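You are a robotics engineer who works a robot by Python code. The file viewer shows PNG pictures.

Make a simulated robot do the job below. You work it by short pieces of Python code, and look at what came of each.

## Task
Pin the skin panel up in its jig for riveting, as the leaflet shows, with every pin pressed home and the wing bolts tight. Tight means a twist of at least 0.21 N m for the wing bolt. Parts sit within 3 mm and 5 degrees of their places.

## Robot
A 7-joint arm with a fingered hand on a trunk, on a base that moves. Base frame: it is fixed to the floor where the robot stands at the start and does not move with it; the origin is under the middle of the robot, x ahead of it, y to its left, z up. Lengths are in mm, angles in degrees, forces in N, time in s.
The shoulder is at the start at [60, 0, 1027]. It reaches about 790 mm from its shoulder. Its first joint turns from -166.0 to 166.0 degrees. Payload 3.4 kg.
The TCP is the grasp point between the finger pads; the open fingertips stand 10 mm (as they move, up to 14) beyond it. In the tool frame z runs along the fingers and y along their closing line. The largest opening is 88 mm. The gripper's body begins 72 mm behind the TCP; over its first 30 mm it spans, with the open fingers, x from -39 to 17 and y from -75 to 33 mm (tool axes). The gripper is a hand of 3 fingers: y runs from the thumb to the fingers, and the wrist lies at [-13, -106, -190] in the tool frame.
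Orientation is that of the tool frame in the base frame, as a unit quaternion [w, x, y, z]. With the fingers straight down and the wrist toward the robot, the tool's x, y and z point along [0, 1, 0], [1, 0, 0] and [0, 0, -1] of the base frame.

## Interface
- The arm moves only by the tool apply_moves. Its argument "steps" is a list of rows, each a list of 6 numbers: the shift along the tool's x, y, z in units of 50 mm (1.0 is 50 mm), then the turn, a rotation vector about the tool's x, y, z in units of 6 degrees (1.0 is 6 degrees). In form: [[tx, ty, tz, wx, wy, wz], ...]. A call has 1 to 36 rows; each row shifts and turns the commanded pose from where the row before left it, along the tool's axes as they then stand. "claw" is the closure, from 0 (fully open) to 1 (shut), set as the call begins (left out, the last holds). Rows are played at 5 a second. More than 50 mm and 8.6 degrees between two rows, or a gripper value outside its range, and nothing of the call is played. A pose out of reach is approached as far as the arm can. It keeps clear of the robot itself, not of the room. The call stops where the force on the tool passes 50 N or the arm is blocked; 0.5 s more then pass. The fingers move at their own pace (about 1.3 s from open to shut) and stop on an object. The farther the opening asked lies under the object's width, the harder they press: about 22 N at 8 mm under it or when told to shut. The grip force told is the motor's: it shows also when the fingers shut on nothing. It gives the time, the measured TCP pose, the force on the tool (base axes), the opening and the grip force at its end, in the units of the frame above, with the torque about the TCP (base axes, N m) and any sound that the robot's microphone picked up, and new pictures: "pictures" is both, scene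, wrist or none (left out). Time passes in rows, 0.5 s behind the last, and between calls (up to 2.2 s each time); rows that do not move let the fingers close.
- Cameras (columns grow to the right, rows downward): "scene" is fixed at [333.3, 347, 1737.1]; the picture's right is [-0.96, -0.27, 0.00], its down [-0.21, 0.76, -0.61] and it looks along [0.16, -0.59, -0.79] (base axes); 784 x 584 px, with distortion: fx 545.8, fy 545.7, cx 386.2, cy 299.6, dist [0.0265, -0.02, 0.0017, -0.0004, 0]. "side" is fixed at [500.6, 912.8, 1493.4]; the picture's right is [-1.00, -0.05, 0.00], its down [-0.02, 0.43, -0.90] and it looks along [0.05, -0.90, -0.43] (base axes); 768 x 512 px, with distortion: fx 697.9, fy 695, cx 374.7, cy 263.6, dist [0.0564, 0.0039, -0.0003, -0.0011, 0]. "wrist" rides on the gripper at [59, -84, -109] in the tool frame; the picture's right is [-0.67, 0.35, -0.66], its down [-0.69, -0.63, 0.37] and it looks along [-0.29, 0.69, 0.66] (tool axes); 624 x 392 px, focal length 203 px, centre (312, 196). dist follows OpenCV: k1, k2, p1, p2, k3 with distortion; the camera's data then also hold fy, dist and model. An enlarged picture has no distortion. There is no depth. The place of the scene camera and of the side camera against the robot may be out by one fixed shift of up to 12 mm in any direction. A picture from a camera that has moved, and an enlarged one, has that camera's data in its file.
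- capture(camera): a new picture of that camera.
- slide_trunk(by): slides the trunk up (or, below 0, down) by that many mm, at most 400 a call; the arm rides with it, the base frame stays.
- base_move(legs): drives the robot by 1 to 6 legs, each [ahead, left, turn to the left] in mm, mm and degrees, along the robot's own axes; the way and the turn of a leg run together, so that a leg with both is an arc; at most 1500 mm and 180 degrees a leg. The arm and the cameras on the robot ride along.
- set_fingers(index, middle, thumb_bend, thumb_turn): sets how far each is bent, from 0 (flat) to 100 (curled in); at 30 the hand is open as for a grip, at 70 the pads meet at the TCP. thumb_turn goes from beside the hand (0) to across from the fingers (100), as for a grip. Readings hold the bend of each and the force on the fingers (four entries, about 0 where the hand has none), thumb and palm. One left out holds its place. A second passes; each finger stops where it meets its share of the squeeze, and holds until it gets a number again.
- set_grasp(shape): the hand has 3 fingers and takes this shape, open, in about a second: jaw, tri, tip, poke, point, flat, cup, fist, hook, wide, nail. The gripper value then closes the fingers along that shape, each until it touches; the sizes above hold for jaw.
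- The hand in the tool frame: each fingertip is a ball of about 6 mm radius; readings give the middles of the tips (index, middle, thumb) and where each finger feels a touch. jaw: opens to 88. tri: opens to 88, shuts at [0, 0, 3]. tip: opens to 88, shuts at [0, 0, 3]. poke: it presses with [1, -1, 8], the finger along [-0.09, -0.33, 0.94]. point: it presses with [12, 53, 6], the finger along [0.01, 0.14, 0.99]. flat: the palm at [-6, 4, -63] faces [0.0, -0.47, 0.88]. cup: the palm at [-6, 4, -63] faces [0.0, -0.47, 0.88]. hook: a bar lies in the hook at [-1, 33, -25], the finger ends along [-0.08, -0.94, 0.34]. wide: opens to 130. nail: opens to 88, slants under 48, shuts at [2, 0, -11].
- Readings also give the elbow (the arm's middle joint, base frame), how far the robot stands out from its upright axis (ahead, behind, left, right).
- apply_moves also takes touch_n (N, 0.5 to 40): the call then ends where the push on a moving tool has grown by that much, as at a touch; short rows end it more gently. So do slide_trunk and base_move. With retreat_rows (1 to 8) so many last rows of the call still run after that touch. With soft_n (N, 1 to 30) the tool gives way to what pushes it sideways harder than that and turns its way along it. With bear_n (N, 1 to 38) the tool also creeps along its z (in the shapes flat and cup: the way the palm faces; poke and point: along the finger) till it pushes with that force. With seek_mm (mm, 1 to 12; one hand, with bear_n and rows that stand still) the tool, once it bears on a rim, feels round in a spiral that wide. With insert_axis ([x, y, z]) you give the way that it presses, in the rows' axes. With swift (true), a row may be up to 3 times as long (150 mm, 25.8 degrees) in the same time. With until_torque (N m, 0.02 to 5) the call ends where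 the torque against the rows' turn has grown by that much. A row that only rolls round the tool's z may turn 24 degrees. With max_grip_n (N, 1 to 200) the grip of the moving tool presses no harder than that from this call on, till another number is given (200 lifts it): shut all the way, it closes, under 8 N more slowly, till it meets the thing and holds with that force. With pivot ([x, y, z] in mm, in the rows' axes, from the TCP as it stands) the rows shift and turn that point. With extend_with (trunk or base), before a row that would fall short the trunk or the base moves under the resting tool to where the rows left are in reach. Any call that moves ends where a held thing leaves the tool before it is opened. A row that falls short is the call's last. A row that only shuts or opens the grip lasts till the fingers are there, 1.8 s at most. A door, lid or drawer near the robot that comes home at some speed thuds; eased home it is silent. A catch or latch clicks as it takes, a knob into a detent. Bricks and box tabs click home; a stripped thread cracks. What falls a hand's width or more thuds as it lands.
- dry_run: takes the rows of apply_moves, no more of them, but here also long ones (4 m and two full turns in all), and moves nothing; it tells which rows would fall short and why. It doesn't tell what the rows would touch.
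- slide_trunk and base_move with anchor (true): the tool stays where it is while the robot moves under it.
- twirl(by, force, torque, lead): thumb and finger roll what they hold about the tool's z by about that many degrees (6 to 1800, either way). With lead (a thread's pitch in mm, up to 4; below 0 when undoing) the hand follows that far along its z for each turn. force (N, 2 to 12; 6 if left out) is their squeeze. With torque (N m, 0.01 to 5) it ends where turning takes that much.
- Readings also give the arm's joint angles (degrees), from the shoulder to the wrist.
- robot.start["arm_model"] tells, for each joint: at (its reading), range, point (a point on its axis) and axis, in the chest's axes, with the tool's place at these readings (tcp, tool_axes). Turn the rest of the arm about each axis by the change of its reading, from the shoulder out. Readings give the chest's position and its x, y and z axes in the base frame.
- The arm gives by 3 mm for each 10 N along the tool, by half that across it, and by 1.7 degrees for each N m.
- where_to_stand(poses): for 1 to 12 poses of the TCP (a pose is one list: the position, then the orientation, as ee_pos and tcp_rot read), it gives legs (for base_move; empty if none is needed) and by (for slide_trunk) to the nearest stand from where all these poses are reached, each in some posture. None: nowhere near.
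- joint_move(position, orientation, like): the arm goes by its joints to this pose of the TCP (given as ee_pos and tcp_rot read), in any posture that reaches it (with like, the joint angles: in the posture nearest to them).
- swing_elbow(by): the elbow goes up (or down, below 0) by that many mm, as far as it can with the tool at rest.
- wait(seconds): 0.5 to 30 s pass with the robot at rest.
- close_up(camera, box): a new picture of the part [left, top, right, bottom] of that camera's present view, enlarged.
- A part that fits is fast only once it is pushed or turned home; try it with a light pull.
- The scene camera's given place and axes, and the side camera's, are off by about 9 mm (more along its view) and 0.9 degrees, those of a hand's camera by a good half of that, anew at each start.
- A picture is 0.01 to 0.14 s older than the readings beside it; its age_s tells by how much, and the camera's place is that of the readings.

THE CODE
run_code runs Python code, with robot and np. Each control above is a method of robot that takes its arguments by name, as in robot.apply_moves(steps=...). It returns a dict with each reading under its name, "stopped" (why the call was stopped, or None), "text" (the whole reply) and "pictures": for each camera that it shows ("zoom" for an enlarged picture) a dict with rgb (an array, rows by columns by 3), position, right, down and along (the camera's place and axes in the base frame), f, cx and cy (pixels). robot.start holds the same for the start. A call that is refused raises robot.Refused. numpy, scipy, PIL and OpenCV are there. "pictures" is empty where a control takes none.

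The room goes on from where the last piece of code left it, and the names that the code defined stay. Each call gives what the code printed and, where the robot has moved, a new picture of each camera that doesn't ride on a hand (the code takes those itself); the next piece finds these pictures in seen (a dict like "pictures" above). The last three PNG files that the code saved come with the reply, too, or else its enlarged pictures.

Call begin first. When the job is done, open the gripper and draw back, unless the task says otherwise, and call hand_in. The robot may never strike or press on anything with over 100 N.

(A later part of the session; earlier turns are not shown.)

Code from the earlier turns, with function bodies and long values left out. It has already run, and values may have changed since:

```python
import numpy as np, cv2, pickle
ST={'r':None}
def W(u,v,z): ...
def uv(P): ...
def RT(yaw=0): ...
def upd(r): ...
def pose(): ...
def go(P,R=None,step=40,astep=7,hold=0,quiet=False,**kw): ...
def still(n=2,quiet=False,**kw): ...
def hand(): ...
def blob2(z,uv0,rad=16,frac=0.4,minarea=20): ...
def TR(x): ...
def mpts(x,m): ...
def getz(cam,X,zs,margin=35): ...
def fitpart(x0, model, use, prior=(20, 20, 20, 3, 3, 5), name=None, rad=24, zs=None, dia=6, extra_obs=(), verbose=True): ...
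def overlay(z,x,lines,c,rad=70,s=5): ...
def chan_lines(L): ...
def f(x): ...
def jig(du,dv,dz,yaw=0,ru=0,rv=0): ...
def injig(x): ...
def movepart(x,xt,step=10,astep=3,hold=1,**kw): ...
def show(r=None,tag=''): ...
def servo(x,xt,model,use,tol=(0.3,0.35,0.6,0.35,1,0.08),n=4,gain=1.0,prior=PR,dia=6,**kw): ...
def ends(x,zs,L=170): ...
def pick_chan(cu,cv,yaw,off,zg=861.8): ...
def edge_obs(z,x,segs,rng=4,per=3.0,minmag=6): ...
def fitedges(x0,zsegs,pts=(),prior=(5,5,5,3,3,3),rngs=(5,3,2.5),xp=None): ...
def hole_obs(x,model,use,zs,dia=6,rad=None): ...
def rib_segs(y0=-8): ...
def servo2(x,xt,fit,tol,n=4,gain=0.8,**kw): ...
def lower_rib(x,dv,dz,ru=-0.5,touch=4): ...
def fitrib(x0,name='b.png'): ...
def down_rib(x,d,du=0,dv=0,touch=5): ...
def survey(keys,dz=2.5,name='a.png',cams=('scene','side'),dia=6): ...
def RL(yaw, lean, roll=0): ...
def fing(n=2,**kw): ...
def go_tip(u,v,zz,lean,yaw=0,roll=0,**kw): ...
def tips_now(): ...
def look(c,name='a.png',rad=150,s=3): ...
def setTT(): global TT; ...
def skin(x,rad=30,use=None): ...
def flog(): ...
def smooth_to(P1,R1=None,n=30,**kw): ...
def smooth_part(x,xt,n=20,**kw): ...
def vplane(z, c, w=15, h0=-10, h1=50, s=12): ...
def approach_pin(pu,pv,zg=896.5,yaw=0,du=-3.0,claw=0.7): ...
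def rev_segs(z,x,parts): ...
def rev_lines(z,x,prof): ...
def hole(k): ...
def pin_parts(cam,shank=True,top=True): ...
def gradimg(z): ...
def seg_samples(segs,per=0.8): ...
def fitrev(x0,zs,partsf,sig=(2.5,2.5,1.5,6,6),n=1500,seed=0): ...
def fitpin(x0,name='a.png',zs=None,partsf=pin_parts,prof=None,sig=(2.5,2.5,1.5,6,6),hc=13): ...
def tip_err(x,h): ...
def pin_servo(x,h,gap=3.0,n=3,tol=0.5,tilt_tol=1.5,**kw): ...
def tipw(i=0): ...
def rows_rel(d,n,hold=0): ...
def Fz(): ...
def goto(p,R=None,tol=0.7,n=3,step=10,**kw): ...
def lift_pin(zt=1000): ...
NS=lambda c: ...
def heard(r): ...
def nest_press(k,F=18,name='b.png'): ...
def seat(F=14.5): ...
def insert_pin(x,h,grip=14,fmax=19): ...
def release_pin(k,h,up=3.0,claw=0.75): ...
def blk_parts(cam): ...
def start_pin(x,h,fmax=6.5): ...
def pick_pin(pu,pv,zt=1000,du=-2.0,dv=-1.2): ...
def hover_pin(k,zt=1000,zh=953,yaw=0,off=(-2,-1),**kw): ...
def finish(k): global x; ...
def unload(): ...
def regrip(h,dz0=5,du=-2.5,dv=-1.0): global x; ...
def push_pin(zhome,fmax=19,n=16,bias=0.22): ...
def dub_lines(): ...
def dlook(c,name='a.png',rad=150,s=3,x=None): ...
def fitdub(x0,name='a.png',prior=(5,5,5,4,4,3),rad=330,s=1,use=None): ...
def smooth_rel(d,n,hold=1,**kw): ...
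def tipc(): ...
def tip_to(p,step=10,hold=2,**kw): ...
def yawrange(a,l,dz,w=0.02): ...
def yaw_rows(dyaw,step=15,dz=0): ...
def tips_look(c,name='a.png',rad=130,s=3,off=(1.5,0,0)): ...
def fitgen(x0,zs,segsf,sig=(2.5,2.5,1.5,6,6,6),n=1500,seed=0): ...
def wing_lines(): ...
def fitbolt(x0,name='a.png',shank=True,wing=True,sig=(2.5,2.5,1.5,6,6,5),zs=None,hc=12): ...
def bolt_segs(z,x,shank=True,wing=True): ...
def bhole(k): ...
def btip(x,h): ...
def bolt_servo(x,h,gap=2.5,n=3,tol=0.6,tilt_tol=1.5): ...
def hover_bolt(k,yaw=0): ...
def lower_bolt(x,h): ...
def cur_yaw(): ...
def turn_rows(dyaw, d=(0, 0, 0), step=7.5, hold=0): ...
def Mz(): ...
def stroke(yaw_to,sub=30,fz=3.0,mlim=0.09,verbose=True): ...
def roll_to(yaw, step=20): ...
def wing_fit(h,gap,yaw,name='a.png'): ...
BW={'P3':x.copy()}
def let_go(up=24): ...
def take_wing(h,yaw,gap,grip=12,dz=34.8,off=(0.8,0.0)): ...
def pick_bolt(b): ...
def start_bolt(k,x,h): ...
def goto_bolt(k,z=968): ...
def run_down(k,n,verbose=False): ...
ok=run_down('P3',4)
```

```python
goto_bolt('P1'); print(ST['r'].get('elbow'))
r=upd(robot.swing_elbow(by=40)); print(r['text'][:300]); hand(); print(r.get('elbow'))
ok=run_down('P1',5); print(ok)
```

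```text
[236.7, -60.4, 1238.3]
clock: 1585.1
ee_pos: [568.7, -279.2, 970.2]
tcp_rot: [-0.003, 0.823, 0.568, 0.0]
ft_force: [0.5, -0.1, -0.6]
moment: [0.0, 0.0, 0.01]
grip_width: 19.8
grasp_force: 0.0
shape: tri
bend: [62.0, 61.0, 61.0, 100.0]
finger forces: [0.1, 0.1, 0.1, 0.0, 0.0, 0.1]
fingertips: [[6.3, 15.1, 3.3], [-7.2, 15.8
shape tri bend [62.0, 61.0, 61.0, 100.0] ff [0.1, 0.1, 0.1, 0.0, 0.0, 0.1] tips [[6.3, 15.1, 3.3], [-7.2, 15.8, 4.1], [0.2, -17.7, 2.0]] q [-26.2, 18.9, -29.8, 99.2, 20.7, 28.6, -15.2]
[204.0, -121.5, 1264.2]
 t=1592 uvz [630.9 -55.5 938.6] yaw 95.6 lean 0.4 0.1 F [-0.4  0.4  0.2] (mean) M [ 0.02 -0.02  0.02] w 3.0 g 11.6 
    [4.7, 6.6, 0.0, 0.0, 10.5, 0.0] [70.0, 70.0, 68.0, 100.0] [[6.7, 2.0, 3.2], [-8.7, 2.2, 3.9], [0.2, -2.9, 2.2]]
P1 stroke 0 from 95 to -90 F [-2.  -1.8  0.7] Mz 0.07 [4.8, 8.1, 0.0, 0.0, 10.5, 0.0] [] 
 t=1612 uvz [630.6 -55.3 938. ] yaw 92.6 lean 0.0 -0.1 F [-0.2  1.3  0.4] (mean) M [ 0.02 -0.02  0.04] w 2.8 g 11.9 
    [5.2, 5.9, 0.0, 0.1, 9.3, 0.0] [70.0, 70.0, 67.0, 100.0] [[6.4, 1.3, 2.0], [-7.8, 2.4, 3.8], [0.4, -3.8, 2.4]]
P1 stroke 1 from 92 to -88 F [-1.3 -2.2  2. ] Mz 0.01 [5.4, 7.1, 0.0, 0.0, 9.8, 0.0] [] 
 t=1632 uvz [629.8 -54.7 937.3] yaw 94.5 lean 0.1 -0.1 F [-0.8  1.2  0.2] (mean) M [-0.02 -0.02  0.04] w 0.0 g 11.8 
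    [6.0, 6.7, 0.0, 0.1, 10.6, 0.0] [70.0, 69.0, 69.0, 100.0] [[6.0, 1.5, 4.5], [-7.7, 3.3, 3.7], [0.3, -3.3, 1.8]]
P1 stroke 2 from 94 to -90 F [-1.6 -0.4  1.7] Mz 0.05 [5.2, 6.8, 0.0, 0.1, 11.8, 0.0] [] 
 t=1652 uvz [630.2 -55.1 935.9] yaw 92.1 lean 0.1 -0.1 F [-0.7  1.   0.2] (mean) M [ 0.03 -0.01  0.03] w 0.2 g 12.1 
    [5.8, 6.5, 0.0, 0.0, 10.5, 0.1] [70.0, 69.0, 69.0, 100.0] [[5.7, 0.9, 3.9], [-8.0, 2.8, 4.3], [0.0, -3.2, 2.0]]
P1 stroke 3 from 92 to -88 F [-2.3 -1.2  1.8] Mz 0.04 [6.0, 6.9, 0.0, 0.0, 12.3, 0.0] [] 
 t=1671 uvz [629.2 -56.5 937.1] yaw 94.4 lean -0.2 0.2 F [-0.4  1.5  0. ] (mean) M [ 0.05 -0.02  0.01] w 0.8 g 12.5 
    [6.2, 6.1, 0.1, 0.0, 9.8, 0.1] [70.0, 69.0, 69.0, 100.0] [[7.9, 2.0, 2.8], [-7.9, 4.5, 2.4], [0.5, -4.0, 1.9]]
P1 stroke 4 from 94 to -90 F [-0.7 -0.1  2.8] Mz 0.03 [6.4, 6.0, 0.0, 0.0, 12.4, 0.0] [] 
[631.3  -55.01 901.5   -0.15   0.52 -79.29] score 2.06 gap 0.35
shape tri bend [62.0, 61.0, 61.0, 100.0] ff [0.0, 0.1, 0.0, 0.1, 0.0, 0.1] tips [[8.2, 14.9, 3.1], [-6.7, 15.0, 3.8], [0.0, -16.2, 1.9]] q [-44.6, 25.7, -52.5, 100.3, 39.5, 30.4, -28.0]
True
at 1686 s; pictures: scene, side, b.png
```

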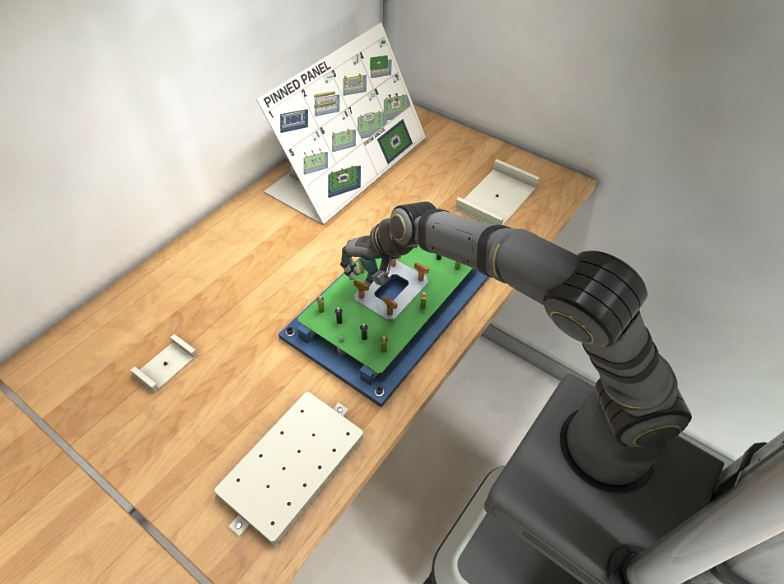

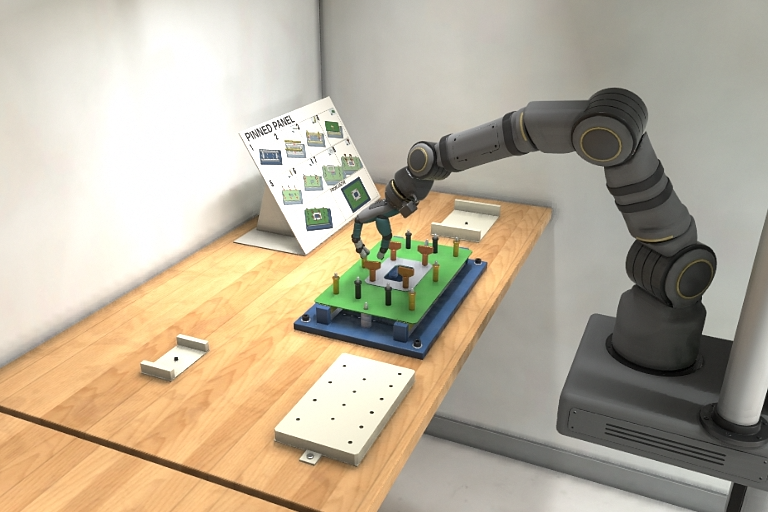

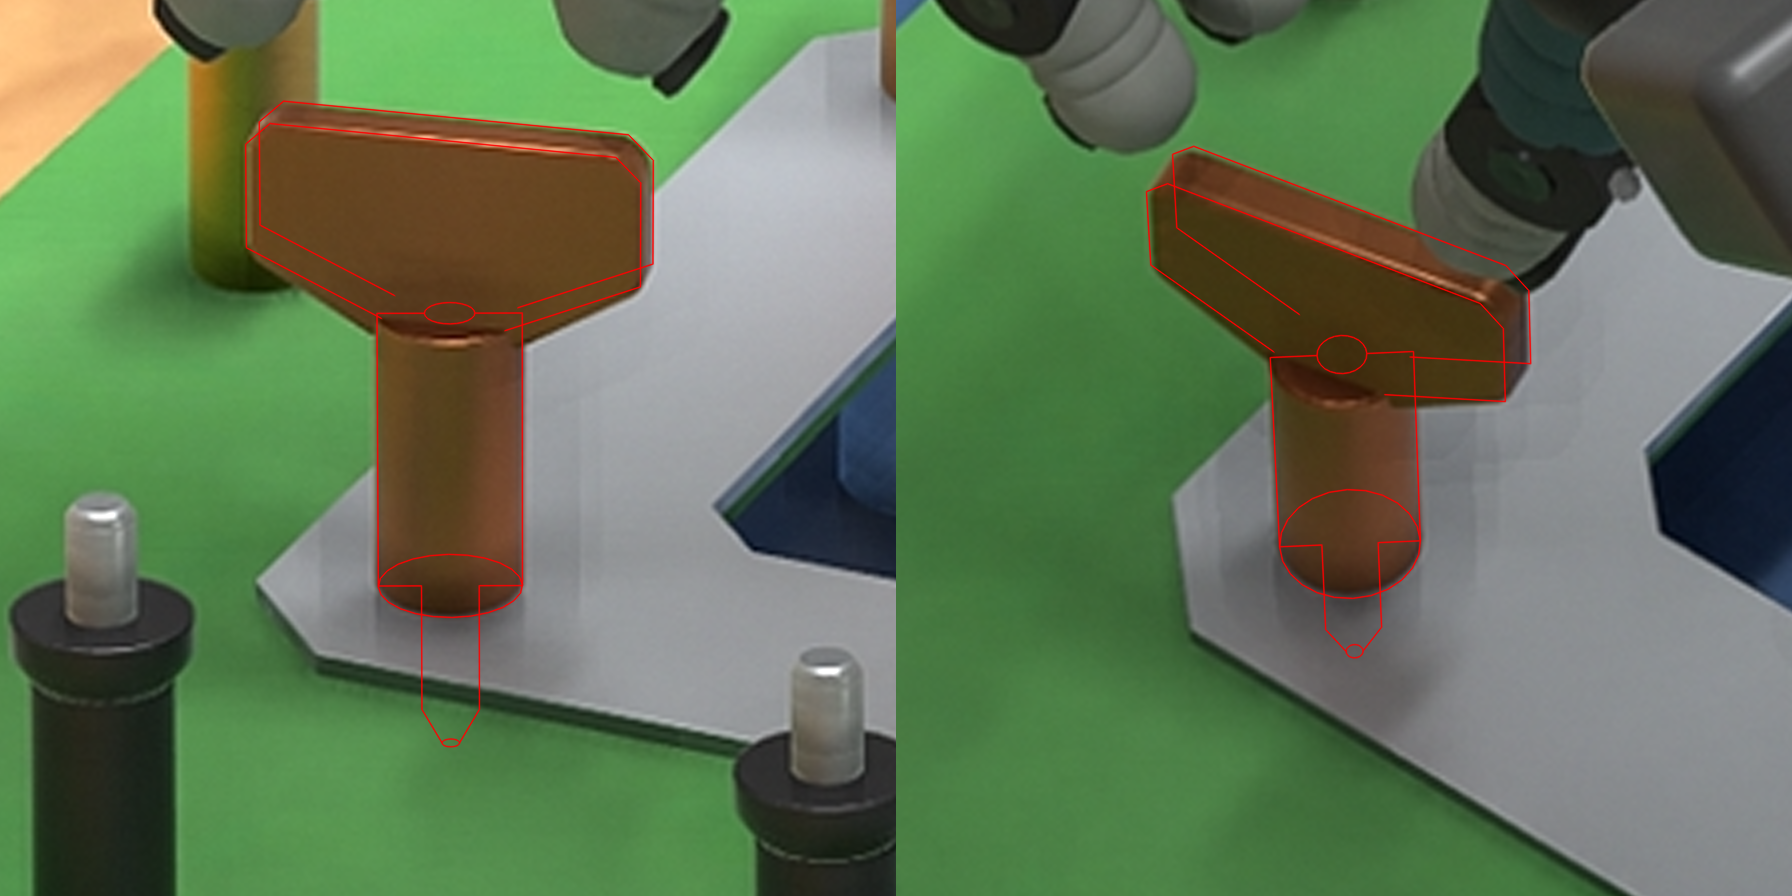

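```python
goto_bolt('P4'); r=upd(robot.swing_elbow(by=40)); hand()
ok=run_down('P4',5); print(ok)
```

```text
shape tri bend [62.0, 61.0, 61.0, 100.0] ff [0.0, 0.0, 0.0, 0.1, 0.0, 0.0] tips [[8.2, 14.9, 3.1], [-6.7, 15.0, 3.8], [0.0, -16.2, 1.9]] q [-33.5, 10.4, -53.1, 113.1, 39.6, 30.1, -46.7]
 t=1695 uvz [ 562.6 -159.2  939.1] yaw 95.3 lean 0.0 0.0 F [-0.   0.8  0.1] (mean) M [0.02 0.02 0.05] w 1.6 g 12.0 
    [5.3, 6.2, 0.0, 0.1, 10.0, 0.0] [70.0, 70.0, 68.0, 100.0] [[6.4, 0.7, 1.9], [-7.3, 2.2, 2.6], [-0.1, -2.5, 2.5]]
P4 stroke 0 from 95 to -90 F [-0.5 -1.8  3.4] Mz 0.03 [5.6, 8.7, 0.1, 0.0, 11.1, 0.1] [] 
 t=1715 uvz [ 563.5 -158.9  936.5] yaw 92.0 lean -0.2 0.3 F [-0.1  0.7  0.2] (mean) M [ 0.01  0.   -0.02] w 0.7 g 11.7 
    [6.8, 5.8, 0.0, 0.0, 10.9, 0.1] [69.0, 70.0, 68.0, 100.0] [[7.6, 0.5, 4.6], [-7.0, 1.0, 2.9], [-0.1, -4.0, 1.7]]
P4 stroke 1 from 92 to -88 F [-4.5 -0.7  2.2] Mz 0.02 [4.8, 8.2, 0.1, 0.0, 12.1, 0.0] [] 
 t=1736 uvz [ 563.8 -159.1  937.3] yaw 94.2 lean -0.3 0.2 F [-0.3  1.   0.1] (mean) M [ 0.07  0.02 -0.01] w 1.6 g 12.4 
    [7.5, 4.8, 0.1, 0.1, 10.5, 0.1] [70.0, 70.0, 68.0, 100.0] [[8.8, 0.9, 4.0], [-8.7, 2.6, 3.1], [0.1, -3.5, 1.7]]
P4 stroke 2 from 94 to -90 F [-2.7 -2.1  1.6] Mz 0.03 [7.1, 6.5, 0.0, 0.0, 12.5, 0.0] [] 
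 t=1755 uvz [ 565.  -157.7  937.7] yaw 91.7 lean 0.2 -0.2 F [-0.4  0.6  0.1] (mean) M [ 0.02 -0.    0.02] w 2.4 g 11.9 
    [4.2, 6.2, 0.0, 0.0, 9.3, 0.1] [70.0, 70.0, 67.0, 100.0] [[6.6, 0.1, 2.2], [-8.6, 1.8, 3.8], [1.8, -4.4, 2.6]]
P4 stroke 3 from 92 to -88 F [-5.  -1.2  0.2] Mz 0.02 [4.5, 7.1, 0.0, 0.1, 10.8, 0.0] [] 
 t=1776 uvz [ 562.6 -158.2  934.6] yaw 93.8 lean 0.0 -0.2 F [-0.4  0.7 -0. ] (mean) M [ 0.01  0.   -0.01] w 1.7 g 12.2 
    [6.5, 4.9, 0.0, 0.0, 10.7, 0.1] [70.0, 70.0, 67.0, 100.0] [[6.0, 0.5, 4.5], [-7.9, 2.7, 2.5], [-0.1, -4.0, 2.6]]
P4 stroke 4 from 94 to -90 F [-1.3 -2.3  2.2] Mz -0.01 [7.1, 7.5, 0.0, 0.0, 12.5, 0.0] [] 
[ 563.37 -159.25  901.28    0.02    0.47  -78.84] score 2.03 gap 0.38
shape tri bend [62.0, 61.0, 60.0, 100.0] ff [0.0, 0.0, 0.0, 0.0, 0.0, 0.1] tips [[6.5, 15.0, 3.0], [-7.2, 15.8, 3.1], [-0.4, -16.7, 1.7]] q [-45.0, 16.6, -67.5, 113.7, 51.3, 33.2, -54.9]
True
at 1789 s; pictures: scene, side, b.png
```

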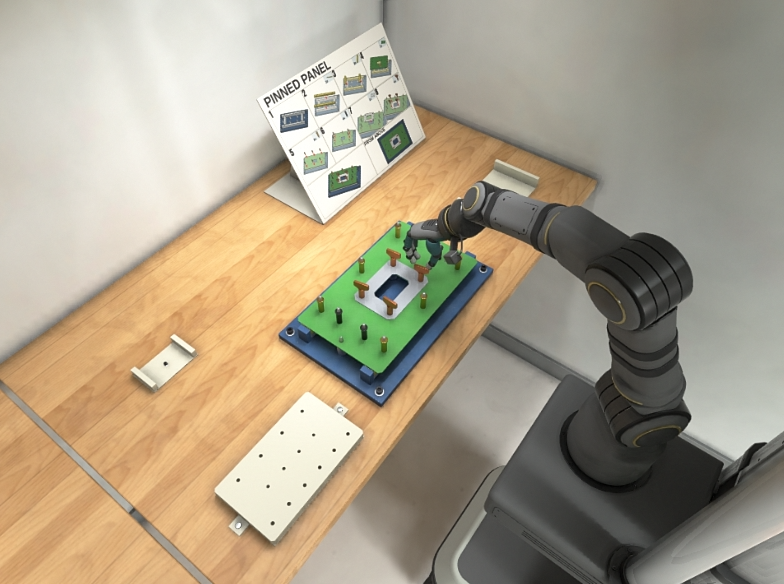

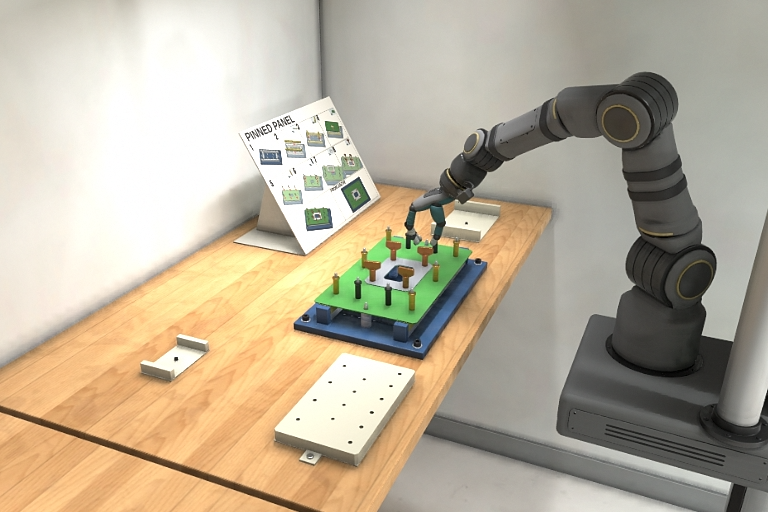

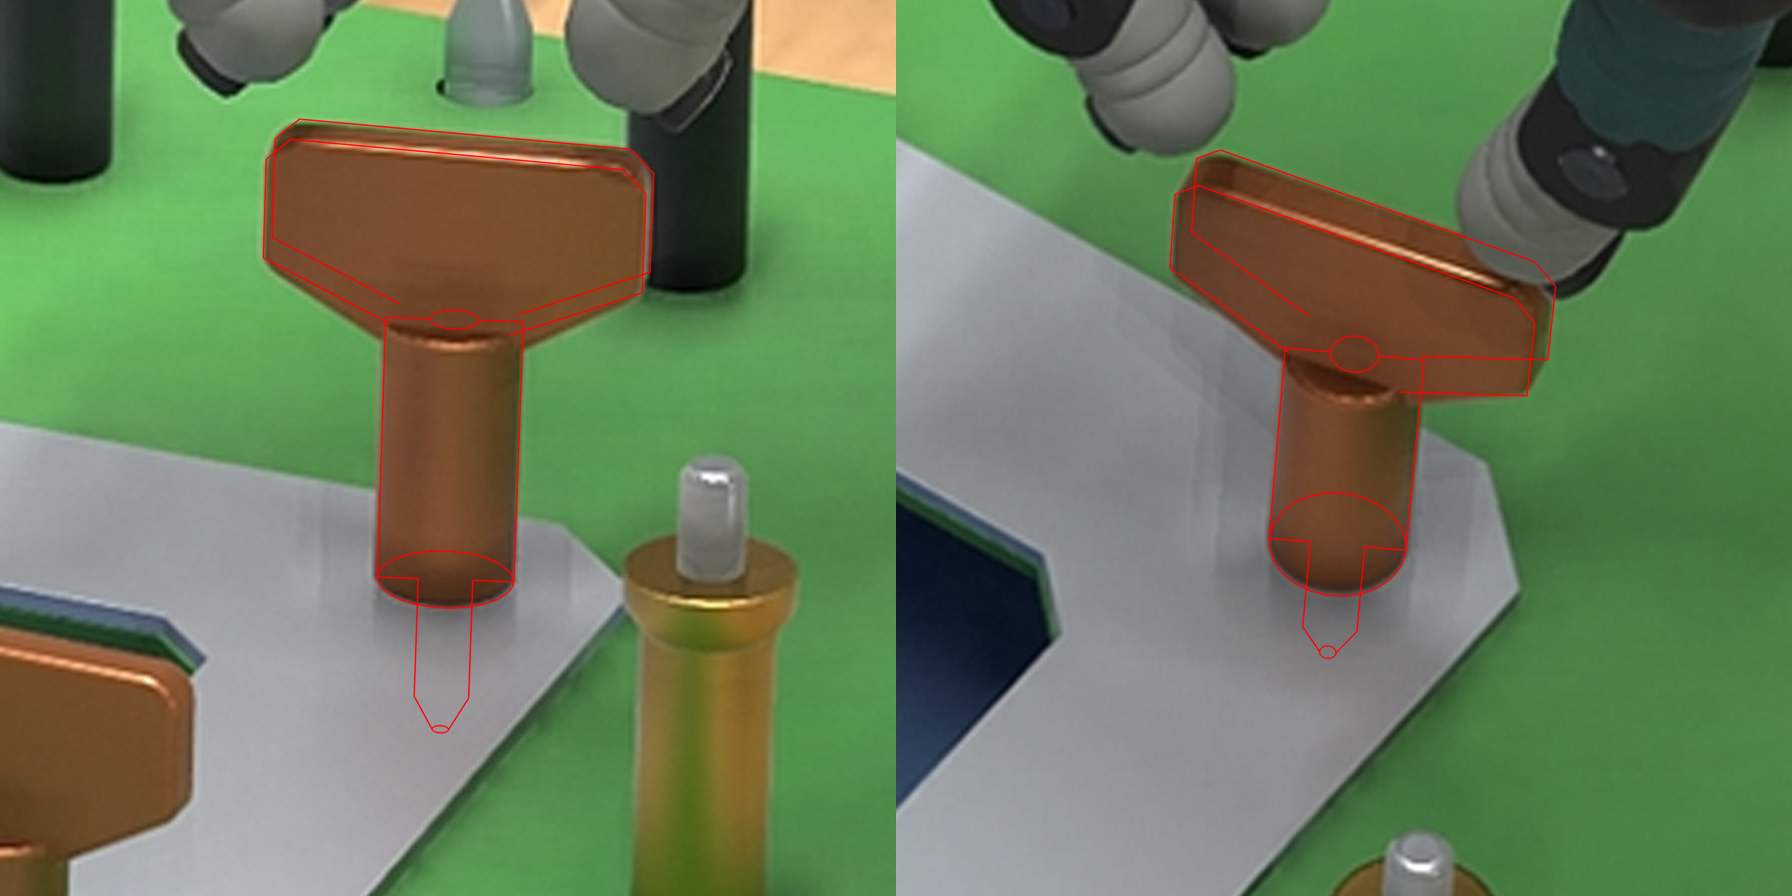

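```python
def Mavg(n=6):
    ms=[];fs=[]
    for i in range(n):
        r=upd(robot.wait(seconds=0.5)); ms.append(r['moment']); fs.append(Fz())
        if heard(r): print(heard(r))
    return float(np.mean(ms,0)[2]),float(np.std(ms,0)[2]),np.mean(fs,0)
def tstep(dy,fz=2.0,n=3,mlim=0.2):
    F=Fz(); d=np.r_[np.clip(F[:2]*0.16,-1.0,1.0),np.clip((F[2]-fz)*0.2,-0.7,0.7)]
    r=upd(robot.apply_moves(steps=turn_rows(dy,d,step=4,hold=1),until_torque=mlim)); st=r['stopped']; hd=heard(r)
    m,s,F=Mavg(n); r=ST['r']
    print('  yaw %.1f'%cur_yaw(),uv(pose()[0]).round(1),'F',F.round(1),'Mz %.3f +-%.3f'%(m,s),r['finger forces'][:2],r['finger forces'][4],r['bend'][:3],'w',r['grip_width'],hd,(st or '')[:90])
    return m,F,st
k='P2'; h=goto_bolt(k); r=upd(robot.swing_elbow(by=40))
print('free',Mavg(8))
ok=take_wing(h,88,0,grip=12,dz=34.5)
r=still(4,claw=1.0,max_grip_n=22); hand(); print(Mavg(6))
for i in range(14):
    m,F,st=tstep(-12)
    if m>0.10 or st or np.hypot(*F[:2])>8: break
z=look(np.r_[h[:2],h[2]+25],'a.png',rad=35) if False else None
x=wing_fit(h,0,cur_yaw()+5)
```

```text
free (-0.0037500000000000003, 0.023418742493993994, array([ 0.02,  0.09, -0.09]))
 t=1805 uvz [561.8 -53.8 936. ] yaw 88.0 lean 0.3 0.2 F [-0.1 -0.   0.2] (mean) M [ 0.03 -0.03  0.01] w 2.0 g 12.2 
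    [5.6, 3.7, 0.0, 0.0, 9.9, 0.0] [70.0, 71.0, 67.0, 100.0] [[8.1, 1.4, 3.8], [-7.7, 1.1, 2.3], [0.2, -3.6, 1.6]]
 t=1806 uvz [563.4 -54.2 936. ] yaw 88.0 lean 0.3 0.2 F [ 0.2  0.  -0.1] (mean) M [ 0.01 -0.01 -0.03] w 0.8 g 22.4 
shape tri bend [70.0, 71.0, 67.0, 100.0] ff [11.8, 10.0, 0.0, 0.1, 21.5, 0.0] tips [[9.6, 3.5, 2.8], [-7.6, 4.1, 2.2], [1.2, -7.7, 2.4]] q [-18.2, 36.7, -40.3, 85.3, 58.3, 85.6, -123.3]
(-5.782411586589357e-19, 0.015275252316519466, array([-0.16, -0.1 ,  0.02]))
  yaw 75.8 [562.4 -55.4 935. ] F [-1.4  1.   1.2] Mz 0.027 +-0.005 [11.0, 9.7] 20.1 [71.0, 71.0, 68.0] w 0.5 [] 
  yaw 64.2 [562.6 -55.4 935.1] F [-1.   1.   0.4] Mz 0.033 +-0.012 [10.5, 10.1] 20.2 [71.0, 71.0, 68.0] w 0.5 [] 
  yaw 51.9 [562.6 -54.4 934.7] F [3.9 0.9 1.1] Mz 0.033 +-0.021 [9.2, 12.1] 18.7 [71.0, 70.0, 68.0] w 0.0 [] 
  yaw 40.2 [563.7 -55.  935.3] F [ 1.9 -1.6  0.9] Mz 0.043 +-0.026 [10.2, 11.5] 21.5 [71.0, 70.0, 68.0] w 0.6 [] 
  yaw 28.2 [563.8 -55.1 935.2] F [ 2.7 -2.7  0.8] Mz 0.043 +-0.012 [10.7, 10.5] 20.5 [71.0, 71.0, 68.0] w 0.7 [] 
  yaw 15.9 [564.  -55.4 934.4] F [ 2.4 -1.9  0.9] Mz 0.043 +-0.009 [11.7, 11.2] 21.4 [70.0, 71.0, 68.0] w 0.0 [] 
  yaw 4.1 [564.  -55.7 934.2] F [ 4.  -1.4  3.4] Mz 0.053 +-0.017 [12.3, 12.3] 21.0 [70.0, 71.0, 68.0] w 0.0 [] 
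  yaw -7.9 [564.5 -55.7 934. ] F [ 1.2 -1.6  3.3] Mz 0.053 +-0.021 [11.0, 12.8] 22.4 [71.0, 71.0, 68.0] w 0.4 [] 
  yaw -19.8 [564.1 -56.7 933.2] F [-0.6 -0.8  0.5] Mz 0.087 +-0.017 [10.2, 12.2] 23.0 [71.0, 71.0, 68.0] w 0.5 [] 
  yaw -32.0 [563.9 -56.8 933.1] F [-0.3 -3.5  0.6] Mz 0.117 +-0.012 [10.4, 13.3] 23.0 [71.0, 71.0, 68.0] w 0.4 [] 
[563.18 -55.25 900.53  -0.58   0.04 -22.39] score 1.37 gap -0.48
at 1836 s; pictures: scene, side, a.png
```

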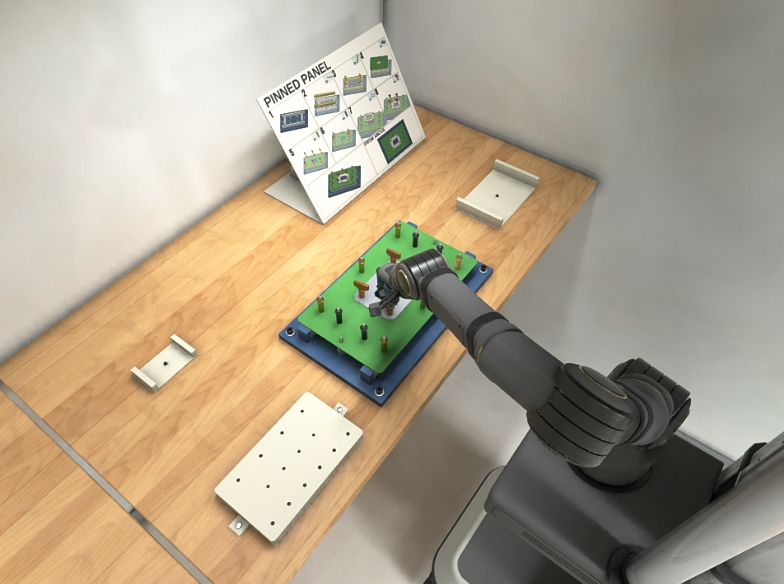

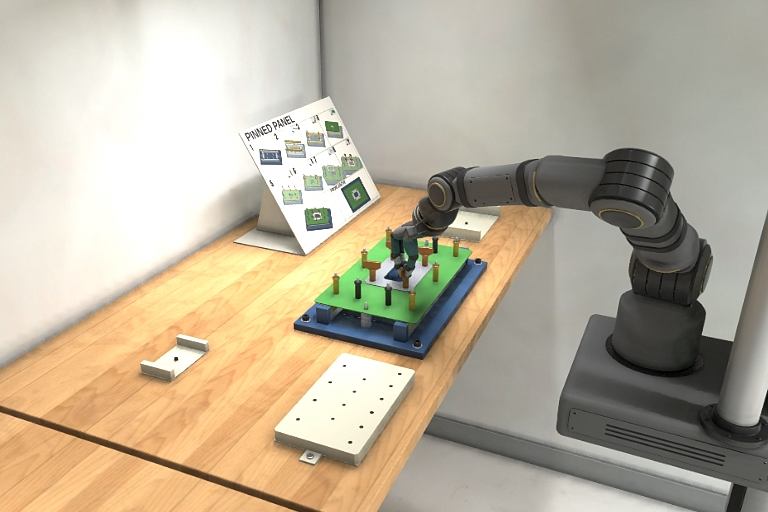

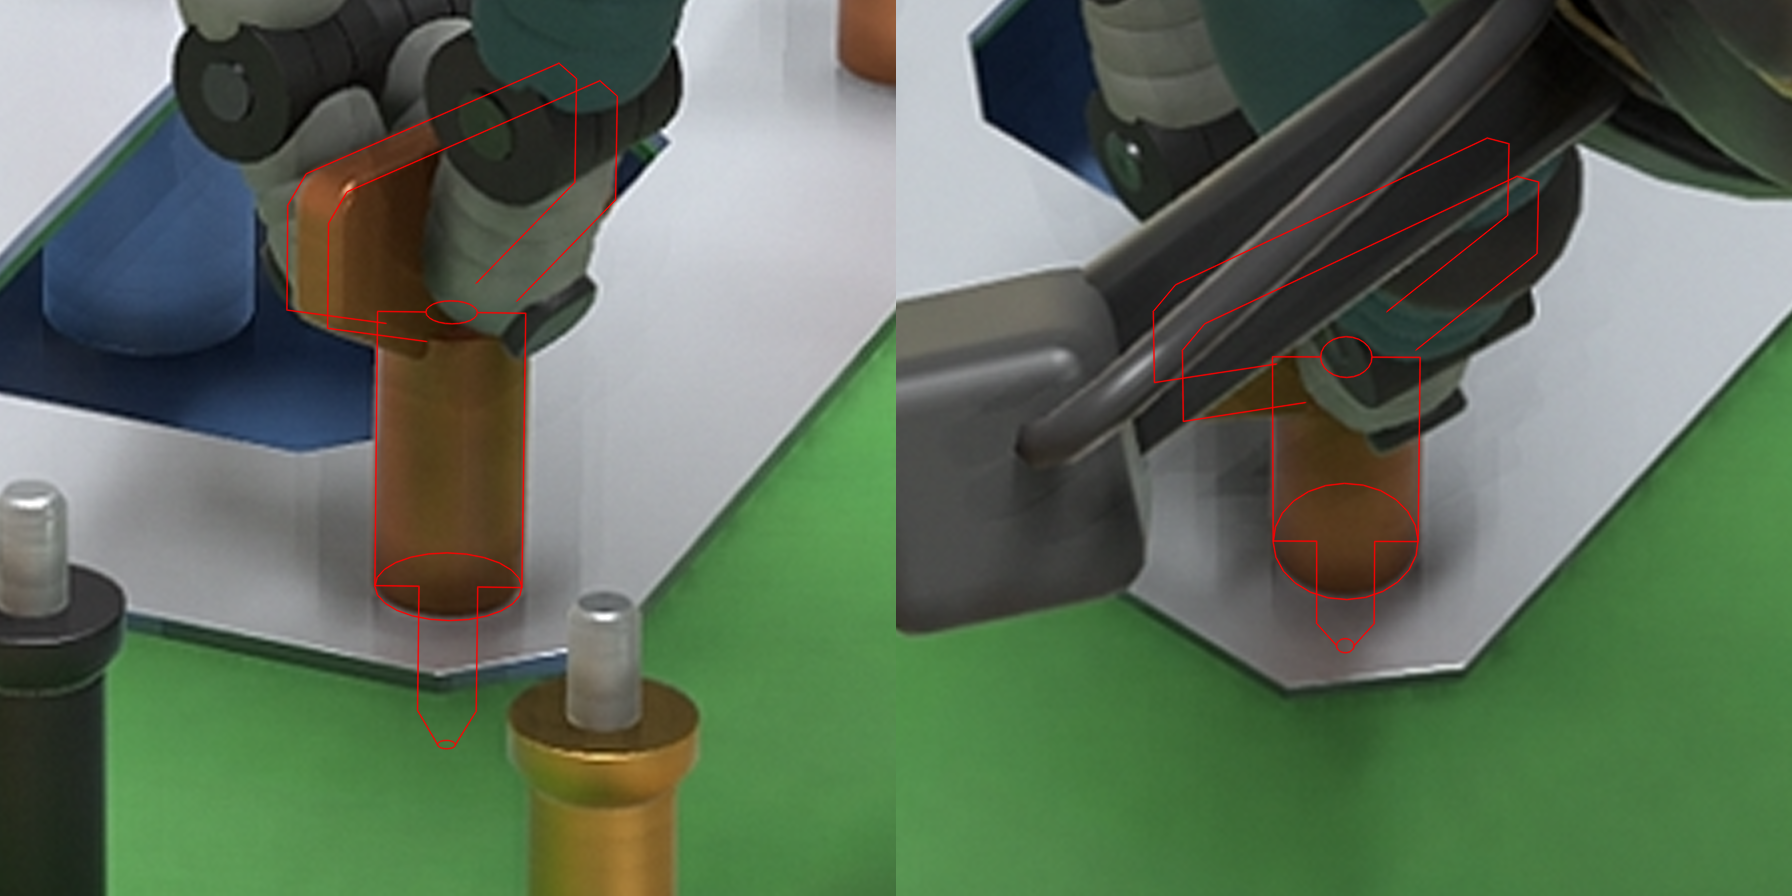

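```python
print(ST['r']['elbow'])
for i in range(5):
    m,F,st=tstep(-6,n=5)
    if m>0.25 or st or np.hypot(*F[:2])>8: break
hand(); print(ST['r'].get('touch'),ST['r']['elbow'])
x=wing_fit(h,-0.4,-22)
```

```text
[218.2, 34.2, 1200.9]
  yaw -37.8 [564.  -58.2 933.8] F [ 0.8 -2.4  2.4] Mz 0.118 +-0.028 [11.3, 13.0] 22.9 [71.0, 71.0, 68.0] w 0.5 [] 
  yaw -43.8 [562.8 -58.3 935. ] F [-1.4 -1.7  0.7] Mz 0.100 +-0.014 [9.5, 12.6] 22.7 [71.0, 70.0, 68.0] w 0.5 [] 
  yaw -49.8 [562.2 -57.8 933.7] F [-1.5 -2.8  2.7] Mz 0.098 +-0.031 [10.3, 13.3] 23.6 [71.0, 70.0, 68.0] w 0.3 [] 
  yaw -55.8 [562.1 -57.4 933.7] F [-2.4 -1.5  3.5] Mz 0.128 +-0.034 [8.7, 12.9] 22.3 [71.0, 70.0, 68.0] w 0.4 [] 
  yaw -62.0 [562.3 -56.8 935. ] F [-2.1 -1.1  3.6] Mz 0.118 +-0.017 [7.9, 13.6] 22.3 [70.0, 70.0, 68.0] w 0.2 [] 
shape tri bend [70.0, 70.0, 68.0, 100.0] ff [7.9, 13.6, 0.0, 0.0, 22.3, 0.0] tips [[6.3, 3.4, 2.9], [-5.6, 5.9, 2.8], [-0.2, -6.8, 1.9]] q [-76.9, 66.7, -92.4, 104.8, 42.3, 56.3, 41.8]
[[4.8, -0.8, 3.5], [-6.7, 3.7, 3.3], [1.5, -4.9, 2.2]] [256.1, 64.8, 1128.7]
[562.76 -53.99 900.87   0.04  -1.92 -38.45] score 0.97 gap -0.15
at 1854 s; pictures: scene, side, a.png
```

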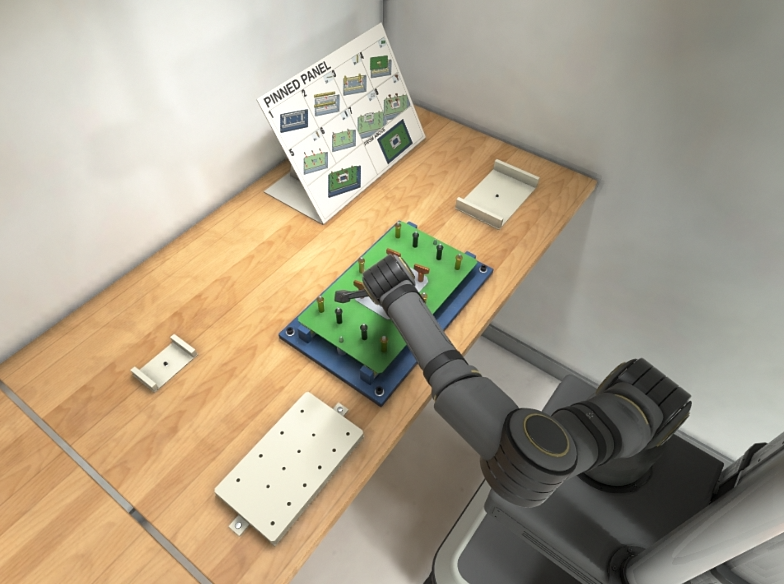

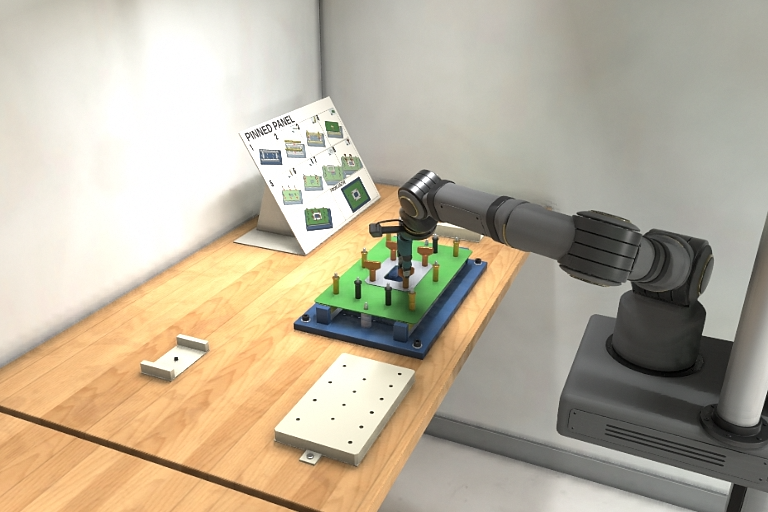

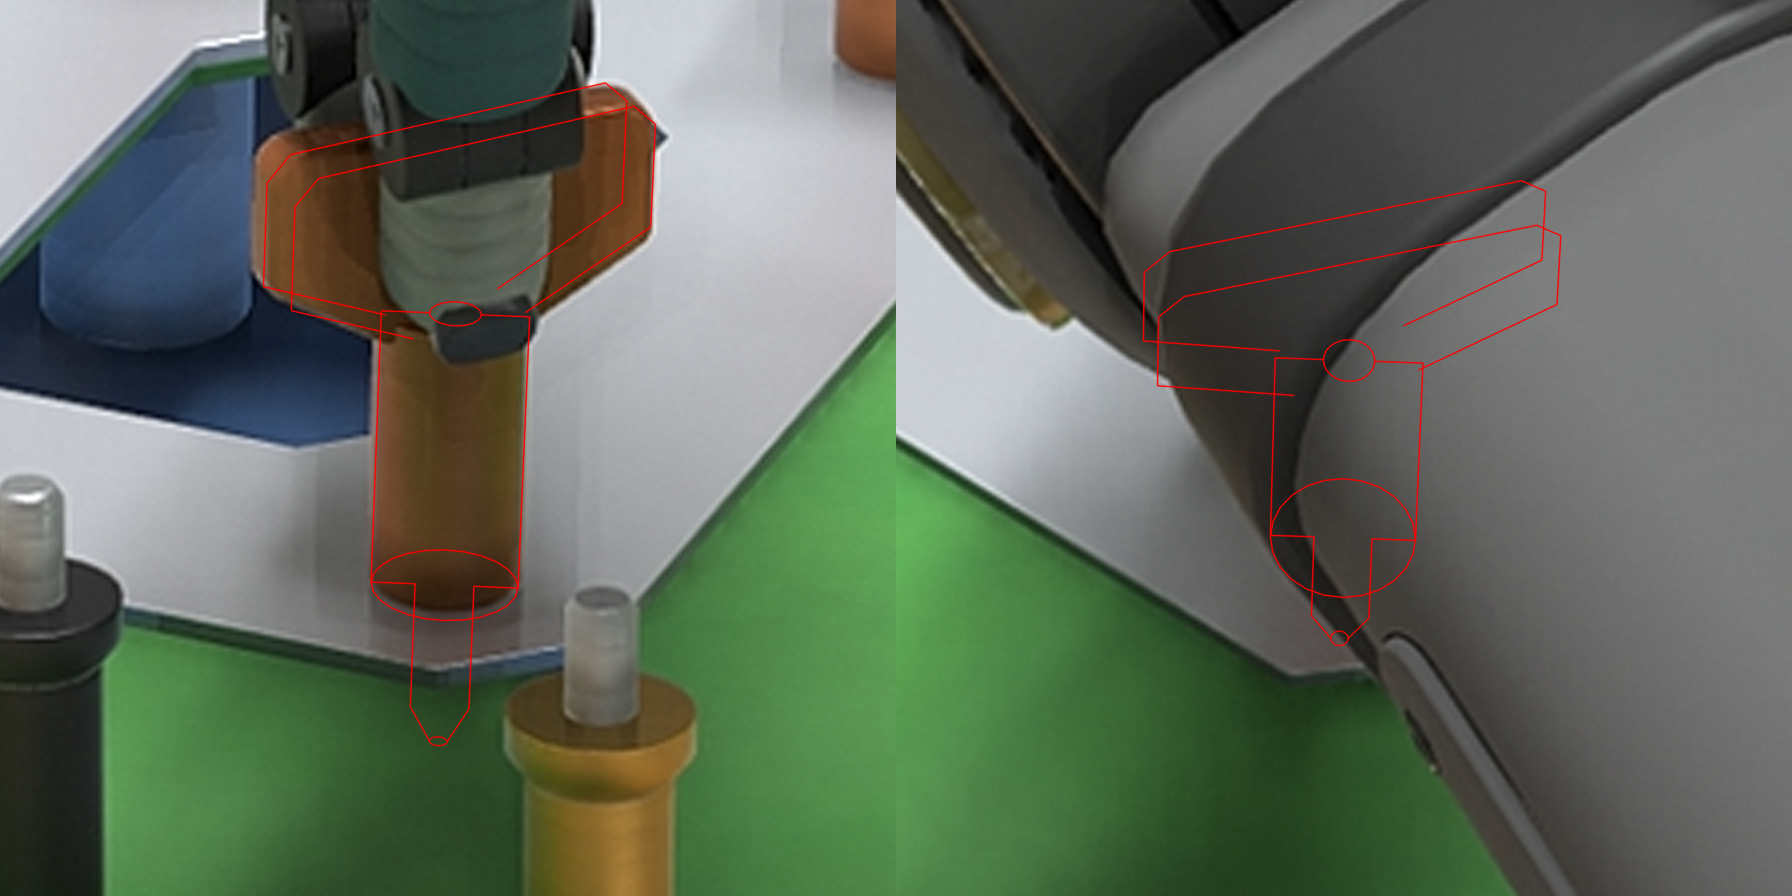

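```python
r=upd(robot.apply_moves(steps=turn_rows(8,(0,0,0.3),step=4,hold=1))); print(Mavg(3))
let_go(); roll_to(0)
r=upd(robot.swing_elbow(by=200)); hand(); print(r['elbow'])
BW['P2']=wing_fit(h,-0.4,-48,name='b.png')
```

```text
(0.09333333333333334, 0.012472191289246471, array([-3.61, -2.35,  3.35]))
shape tri bend [61.0, 62.0, 60.0, 100.0] ff [0.0, 0.0, 0.0, 0.1, 0.1, 0.1] tips [[7.2, 16.3, 2.6], [-7.4, 14.5, 3.4], [-0.4, -16.1, 2.4]] q [-73.0, 15.0, -77.7, 117.3, 34.1, 25.4, -27.0]
[163.6, -72.9, 1270.6]
[563.15 -55.13 900.7    0.11   0.35 -48.25] score 2.18 gap -0.31
at 1862 s; pictures: scene, side, b.png
```

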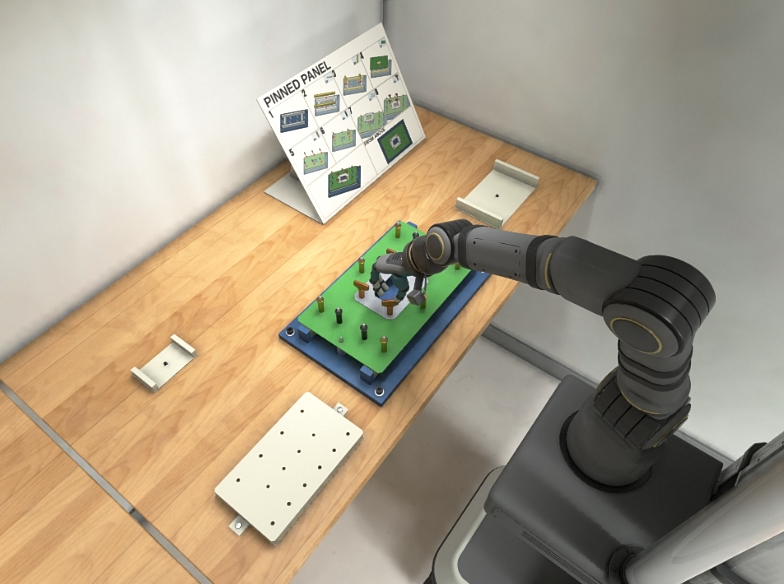

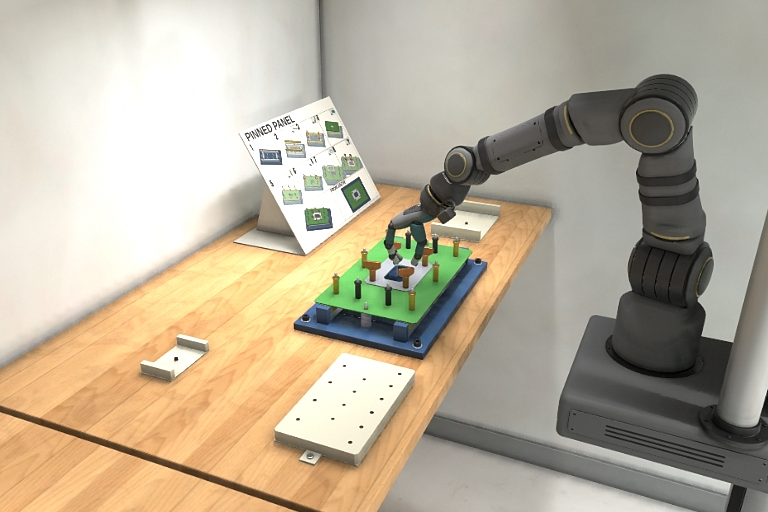

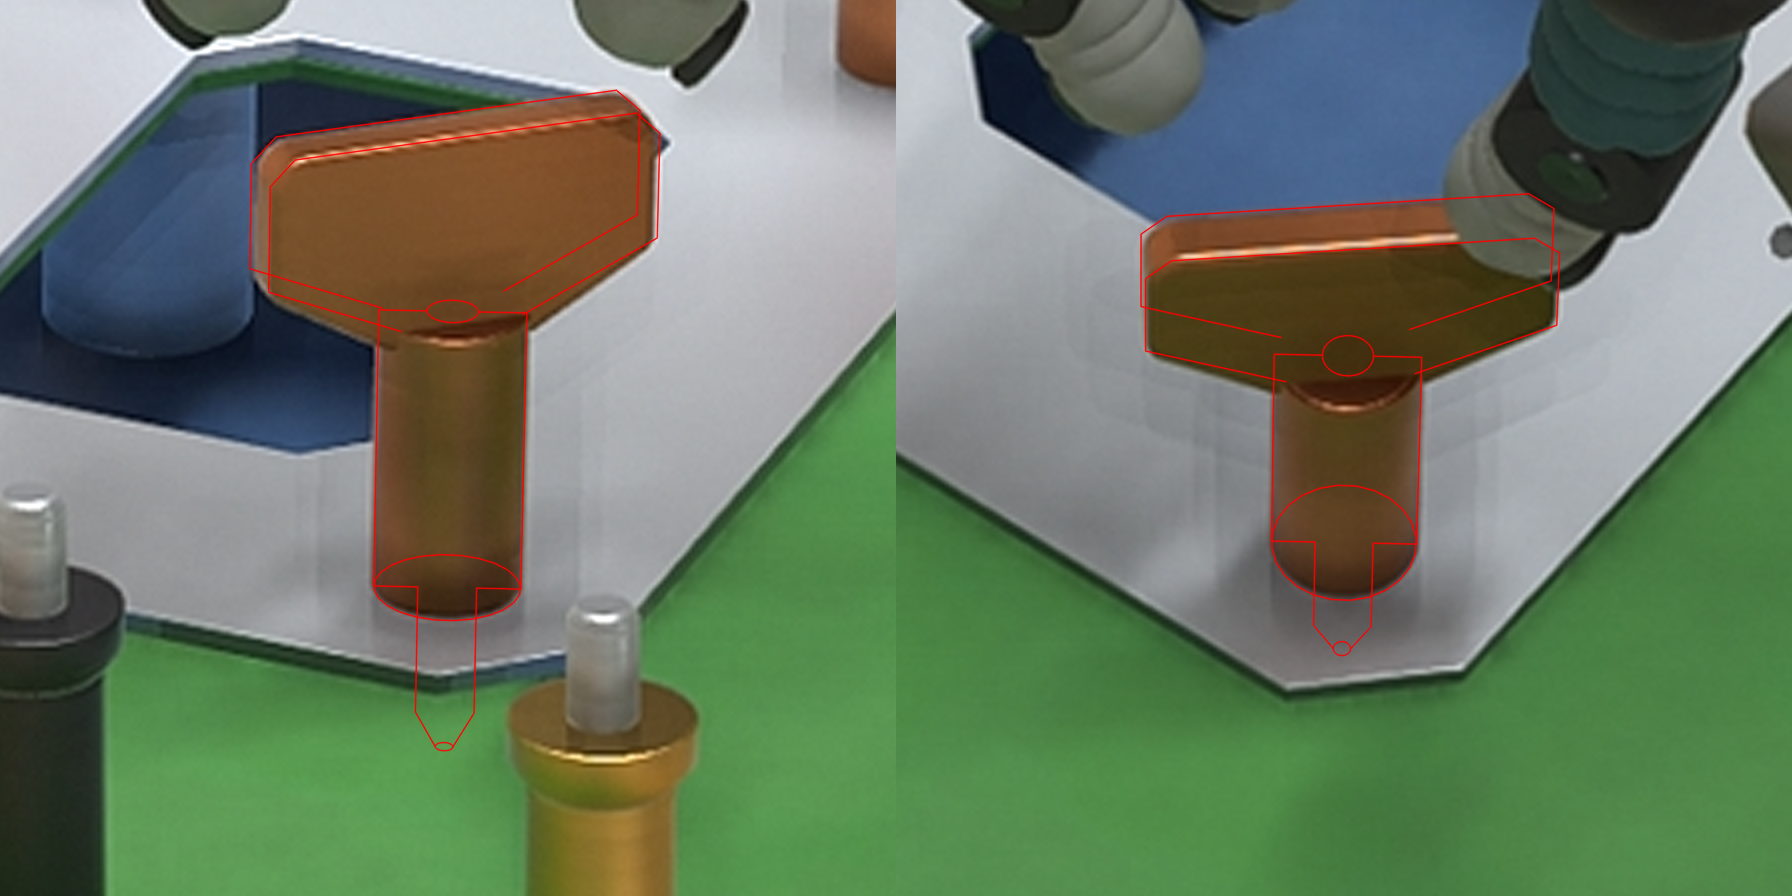

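```python
roll_to(-48); print('free',Mavg(8),ST['r']['elbow'])
ok=take_wing(h,-48,0,grip=12,dz=34.5)
r=still(4,claw=1.0,max_grip_n=22); hand(); print(Mavg(6))
for i in range(5):
    m,F,st=tstep(-11,n=4); print('     elbow',ST['r']['elbow'])
    if m>0.25 or st or np.hypot(*F[:2])>8 or ST['r']['elbow'][2]<1100: break
hand()
```

```text
free (-0.01125, 0.017633419974582353, array([-0.  ,  0.02,  0.04])) [228.3, 48.5, 1178.3]
 t=1873 uvz [563.7 -56.2 936.8] yaw -47.7 lean 0.1 0.1 F [ 1.  -0.7  0.3] (mean) M [ 0.04 -0.02  0.  ] w 2.1 g 12.0 
    [6.3, 5.0, 0.0, 0.0, 8.9, 0.2] [69.0, 70.0, 68.0, 100.0] [[7.8, 2.0, 4.5], [-6.0, 1.6, 3.1], [-0.1, -3.9, 2.4]]
 t=1874 uvz [563.  -57.1 936.2] yaw -47.7 lean 0.1 0.1 F [ 3.  -1.5 -0.2] (mean) M [-0.07 -0.02  0.  ] w 0.3 g 21.5 
shape tri bend [70.0, 70.0, 68.0, 100.0] ff [12.7, 10.3, 0.0, 0.0, 19.7, 0.0] tips [[5.6, 3.9, 2.6], [-6.2, 5.0, 2.6], [-0.6, -7.3, 1.8]] q [-80.0, 53.9, -89.1, 110.8, 38.2, 43.3, 29.6]
(0.011666666666666667, 0.021147629234082536, array([ 2.3 , -1.64, -0.05]))
  yaw -58.8 [563.4 -53.4 936.5] F [ 3.5 -1.7  2.7] Mz 0.055 +-0.021 [4.0, 15.5] 17.2 [69.0, 69.0, 69.0] w 0.0 [] 
     elbow [242.9, 57.2, 1152.8]
  yaw -69.9 [564.2 -54.3 935.3] F [ 2.9 -2.2  0.9] Mz 0.160 +-0.023 [5.7, 18.3] 20.8 [71.0, 69.0, 69.0] w 0.6 [] 
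     elbow [258.3, 57.4, 1133.0]
  yaw -81.0 [564.3 -55.7 935.1] F [ 1.1 -3.   2.8] Mz 0.158 +-0.013 [7.5, 17.8] 21.9 [71.0, 69.0, 69.0] w 1.0 [] 
     elbow [274.3, 46.2, 1117.0]
  yaw -91.6 [565.  -57.1 936.1] F [ 0.6 -2.7  1. ] Mz 0.212 +-0.008 [6.8, 18.6] 22.6 [71.0, 69.0, 69.0] w 1.0 [] 
     elbow [289.5, 37.5, 1111.3]
  yaw -102.6 [565.6 -56.6 935.7] F [-0.4 -3.5  0.8] Mz 0.240 +-0.014 [6.1, 19.3] 21.9 [70.0, 69.0, 69.0] w 0.0 [] 
     elbow [302.5, 24.5, 1102.8]
shape tri bend [70.0, 69.0, 69.0, 100.0] ff [6.1, 19.3, 0.0, 0.1, 21.9, 0.1] tips [[8.3, 2.9, 3.0], [-8.4, 6.6, 2.8], [-0.9, -7.3, 2.1]] q [-61.5, 72.1, -89.5, 81.1, 35.4, 87.1, 82.1]
at 1893 s; pictures: scene, side
```

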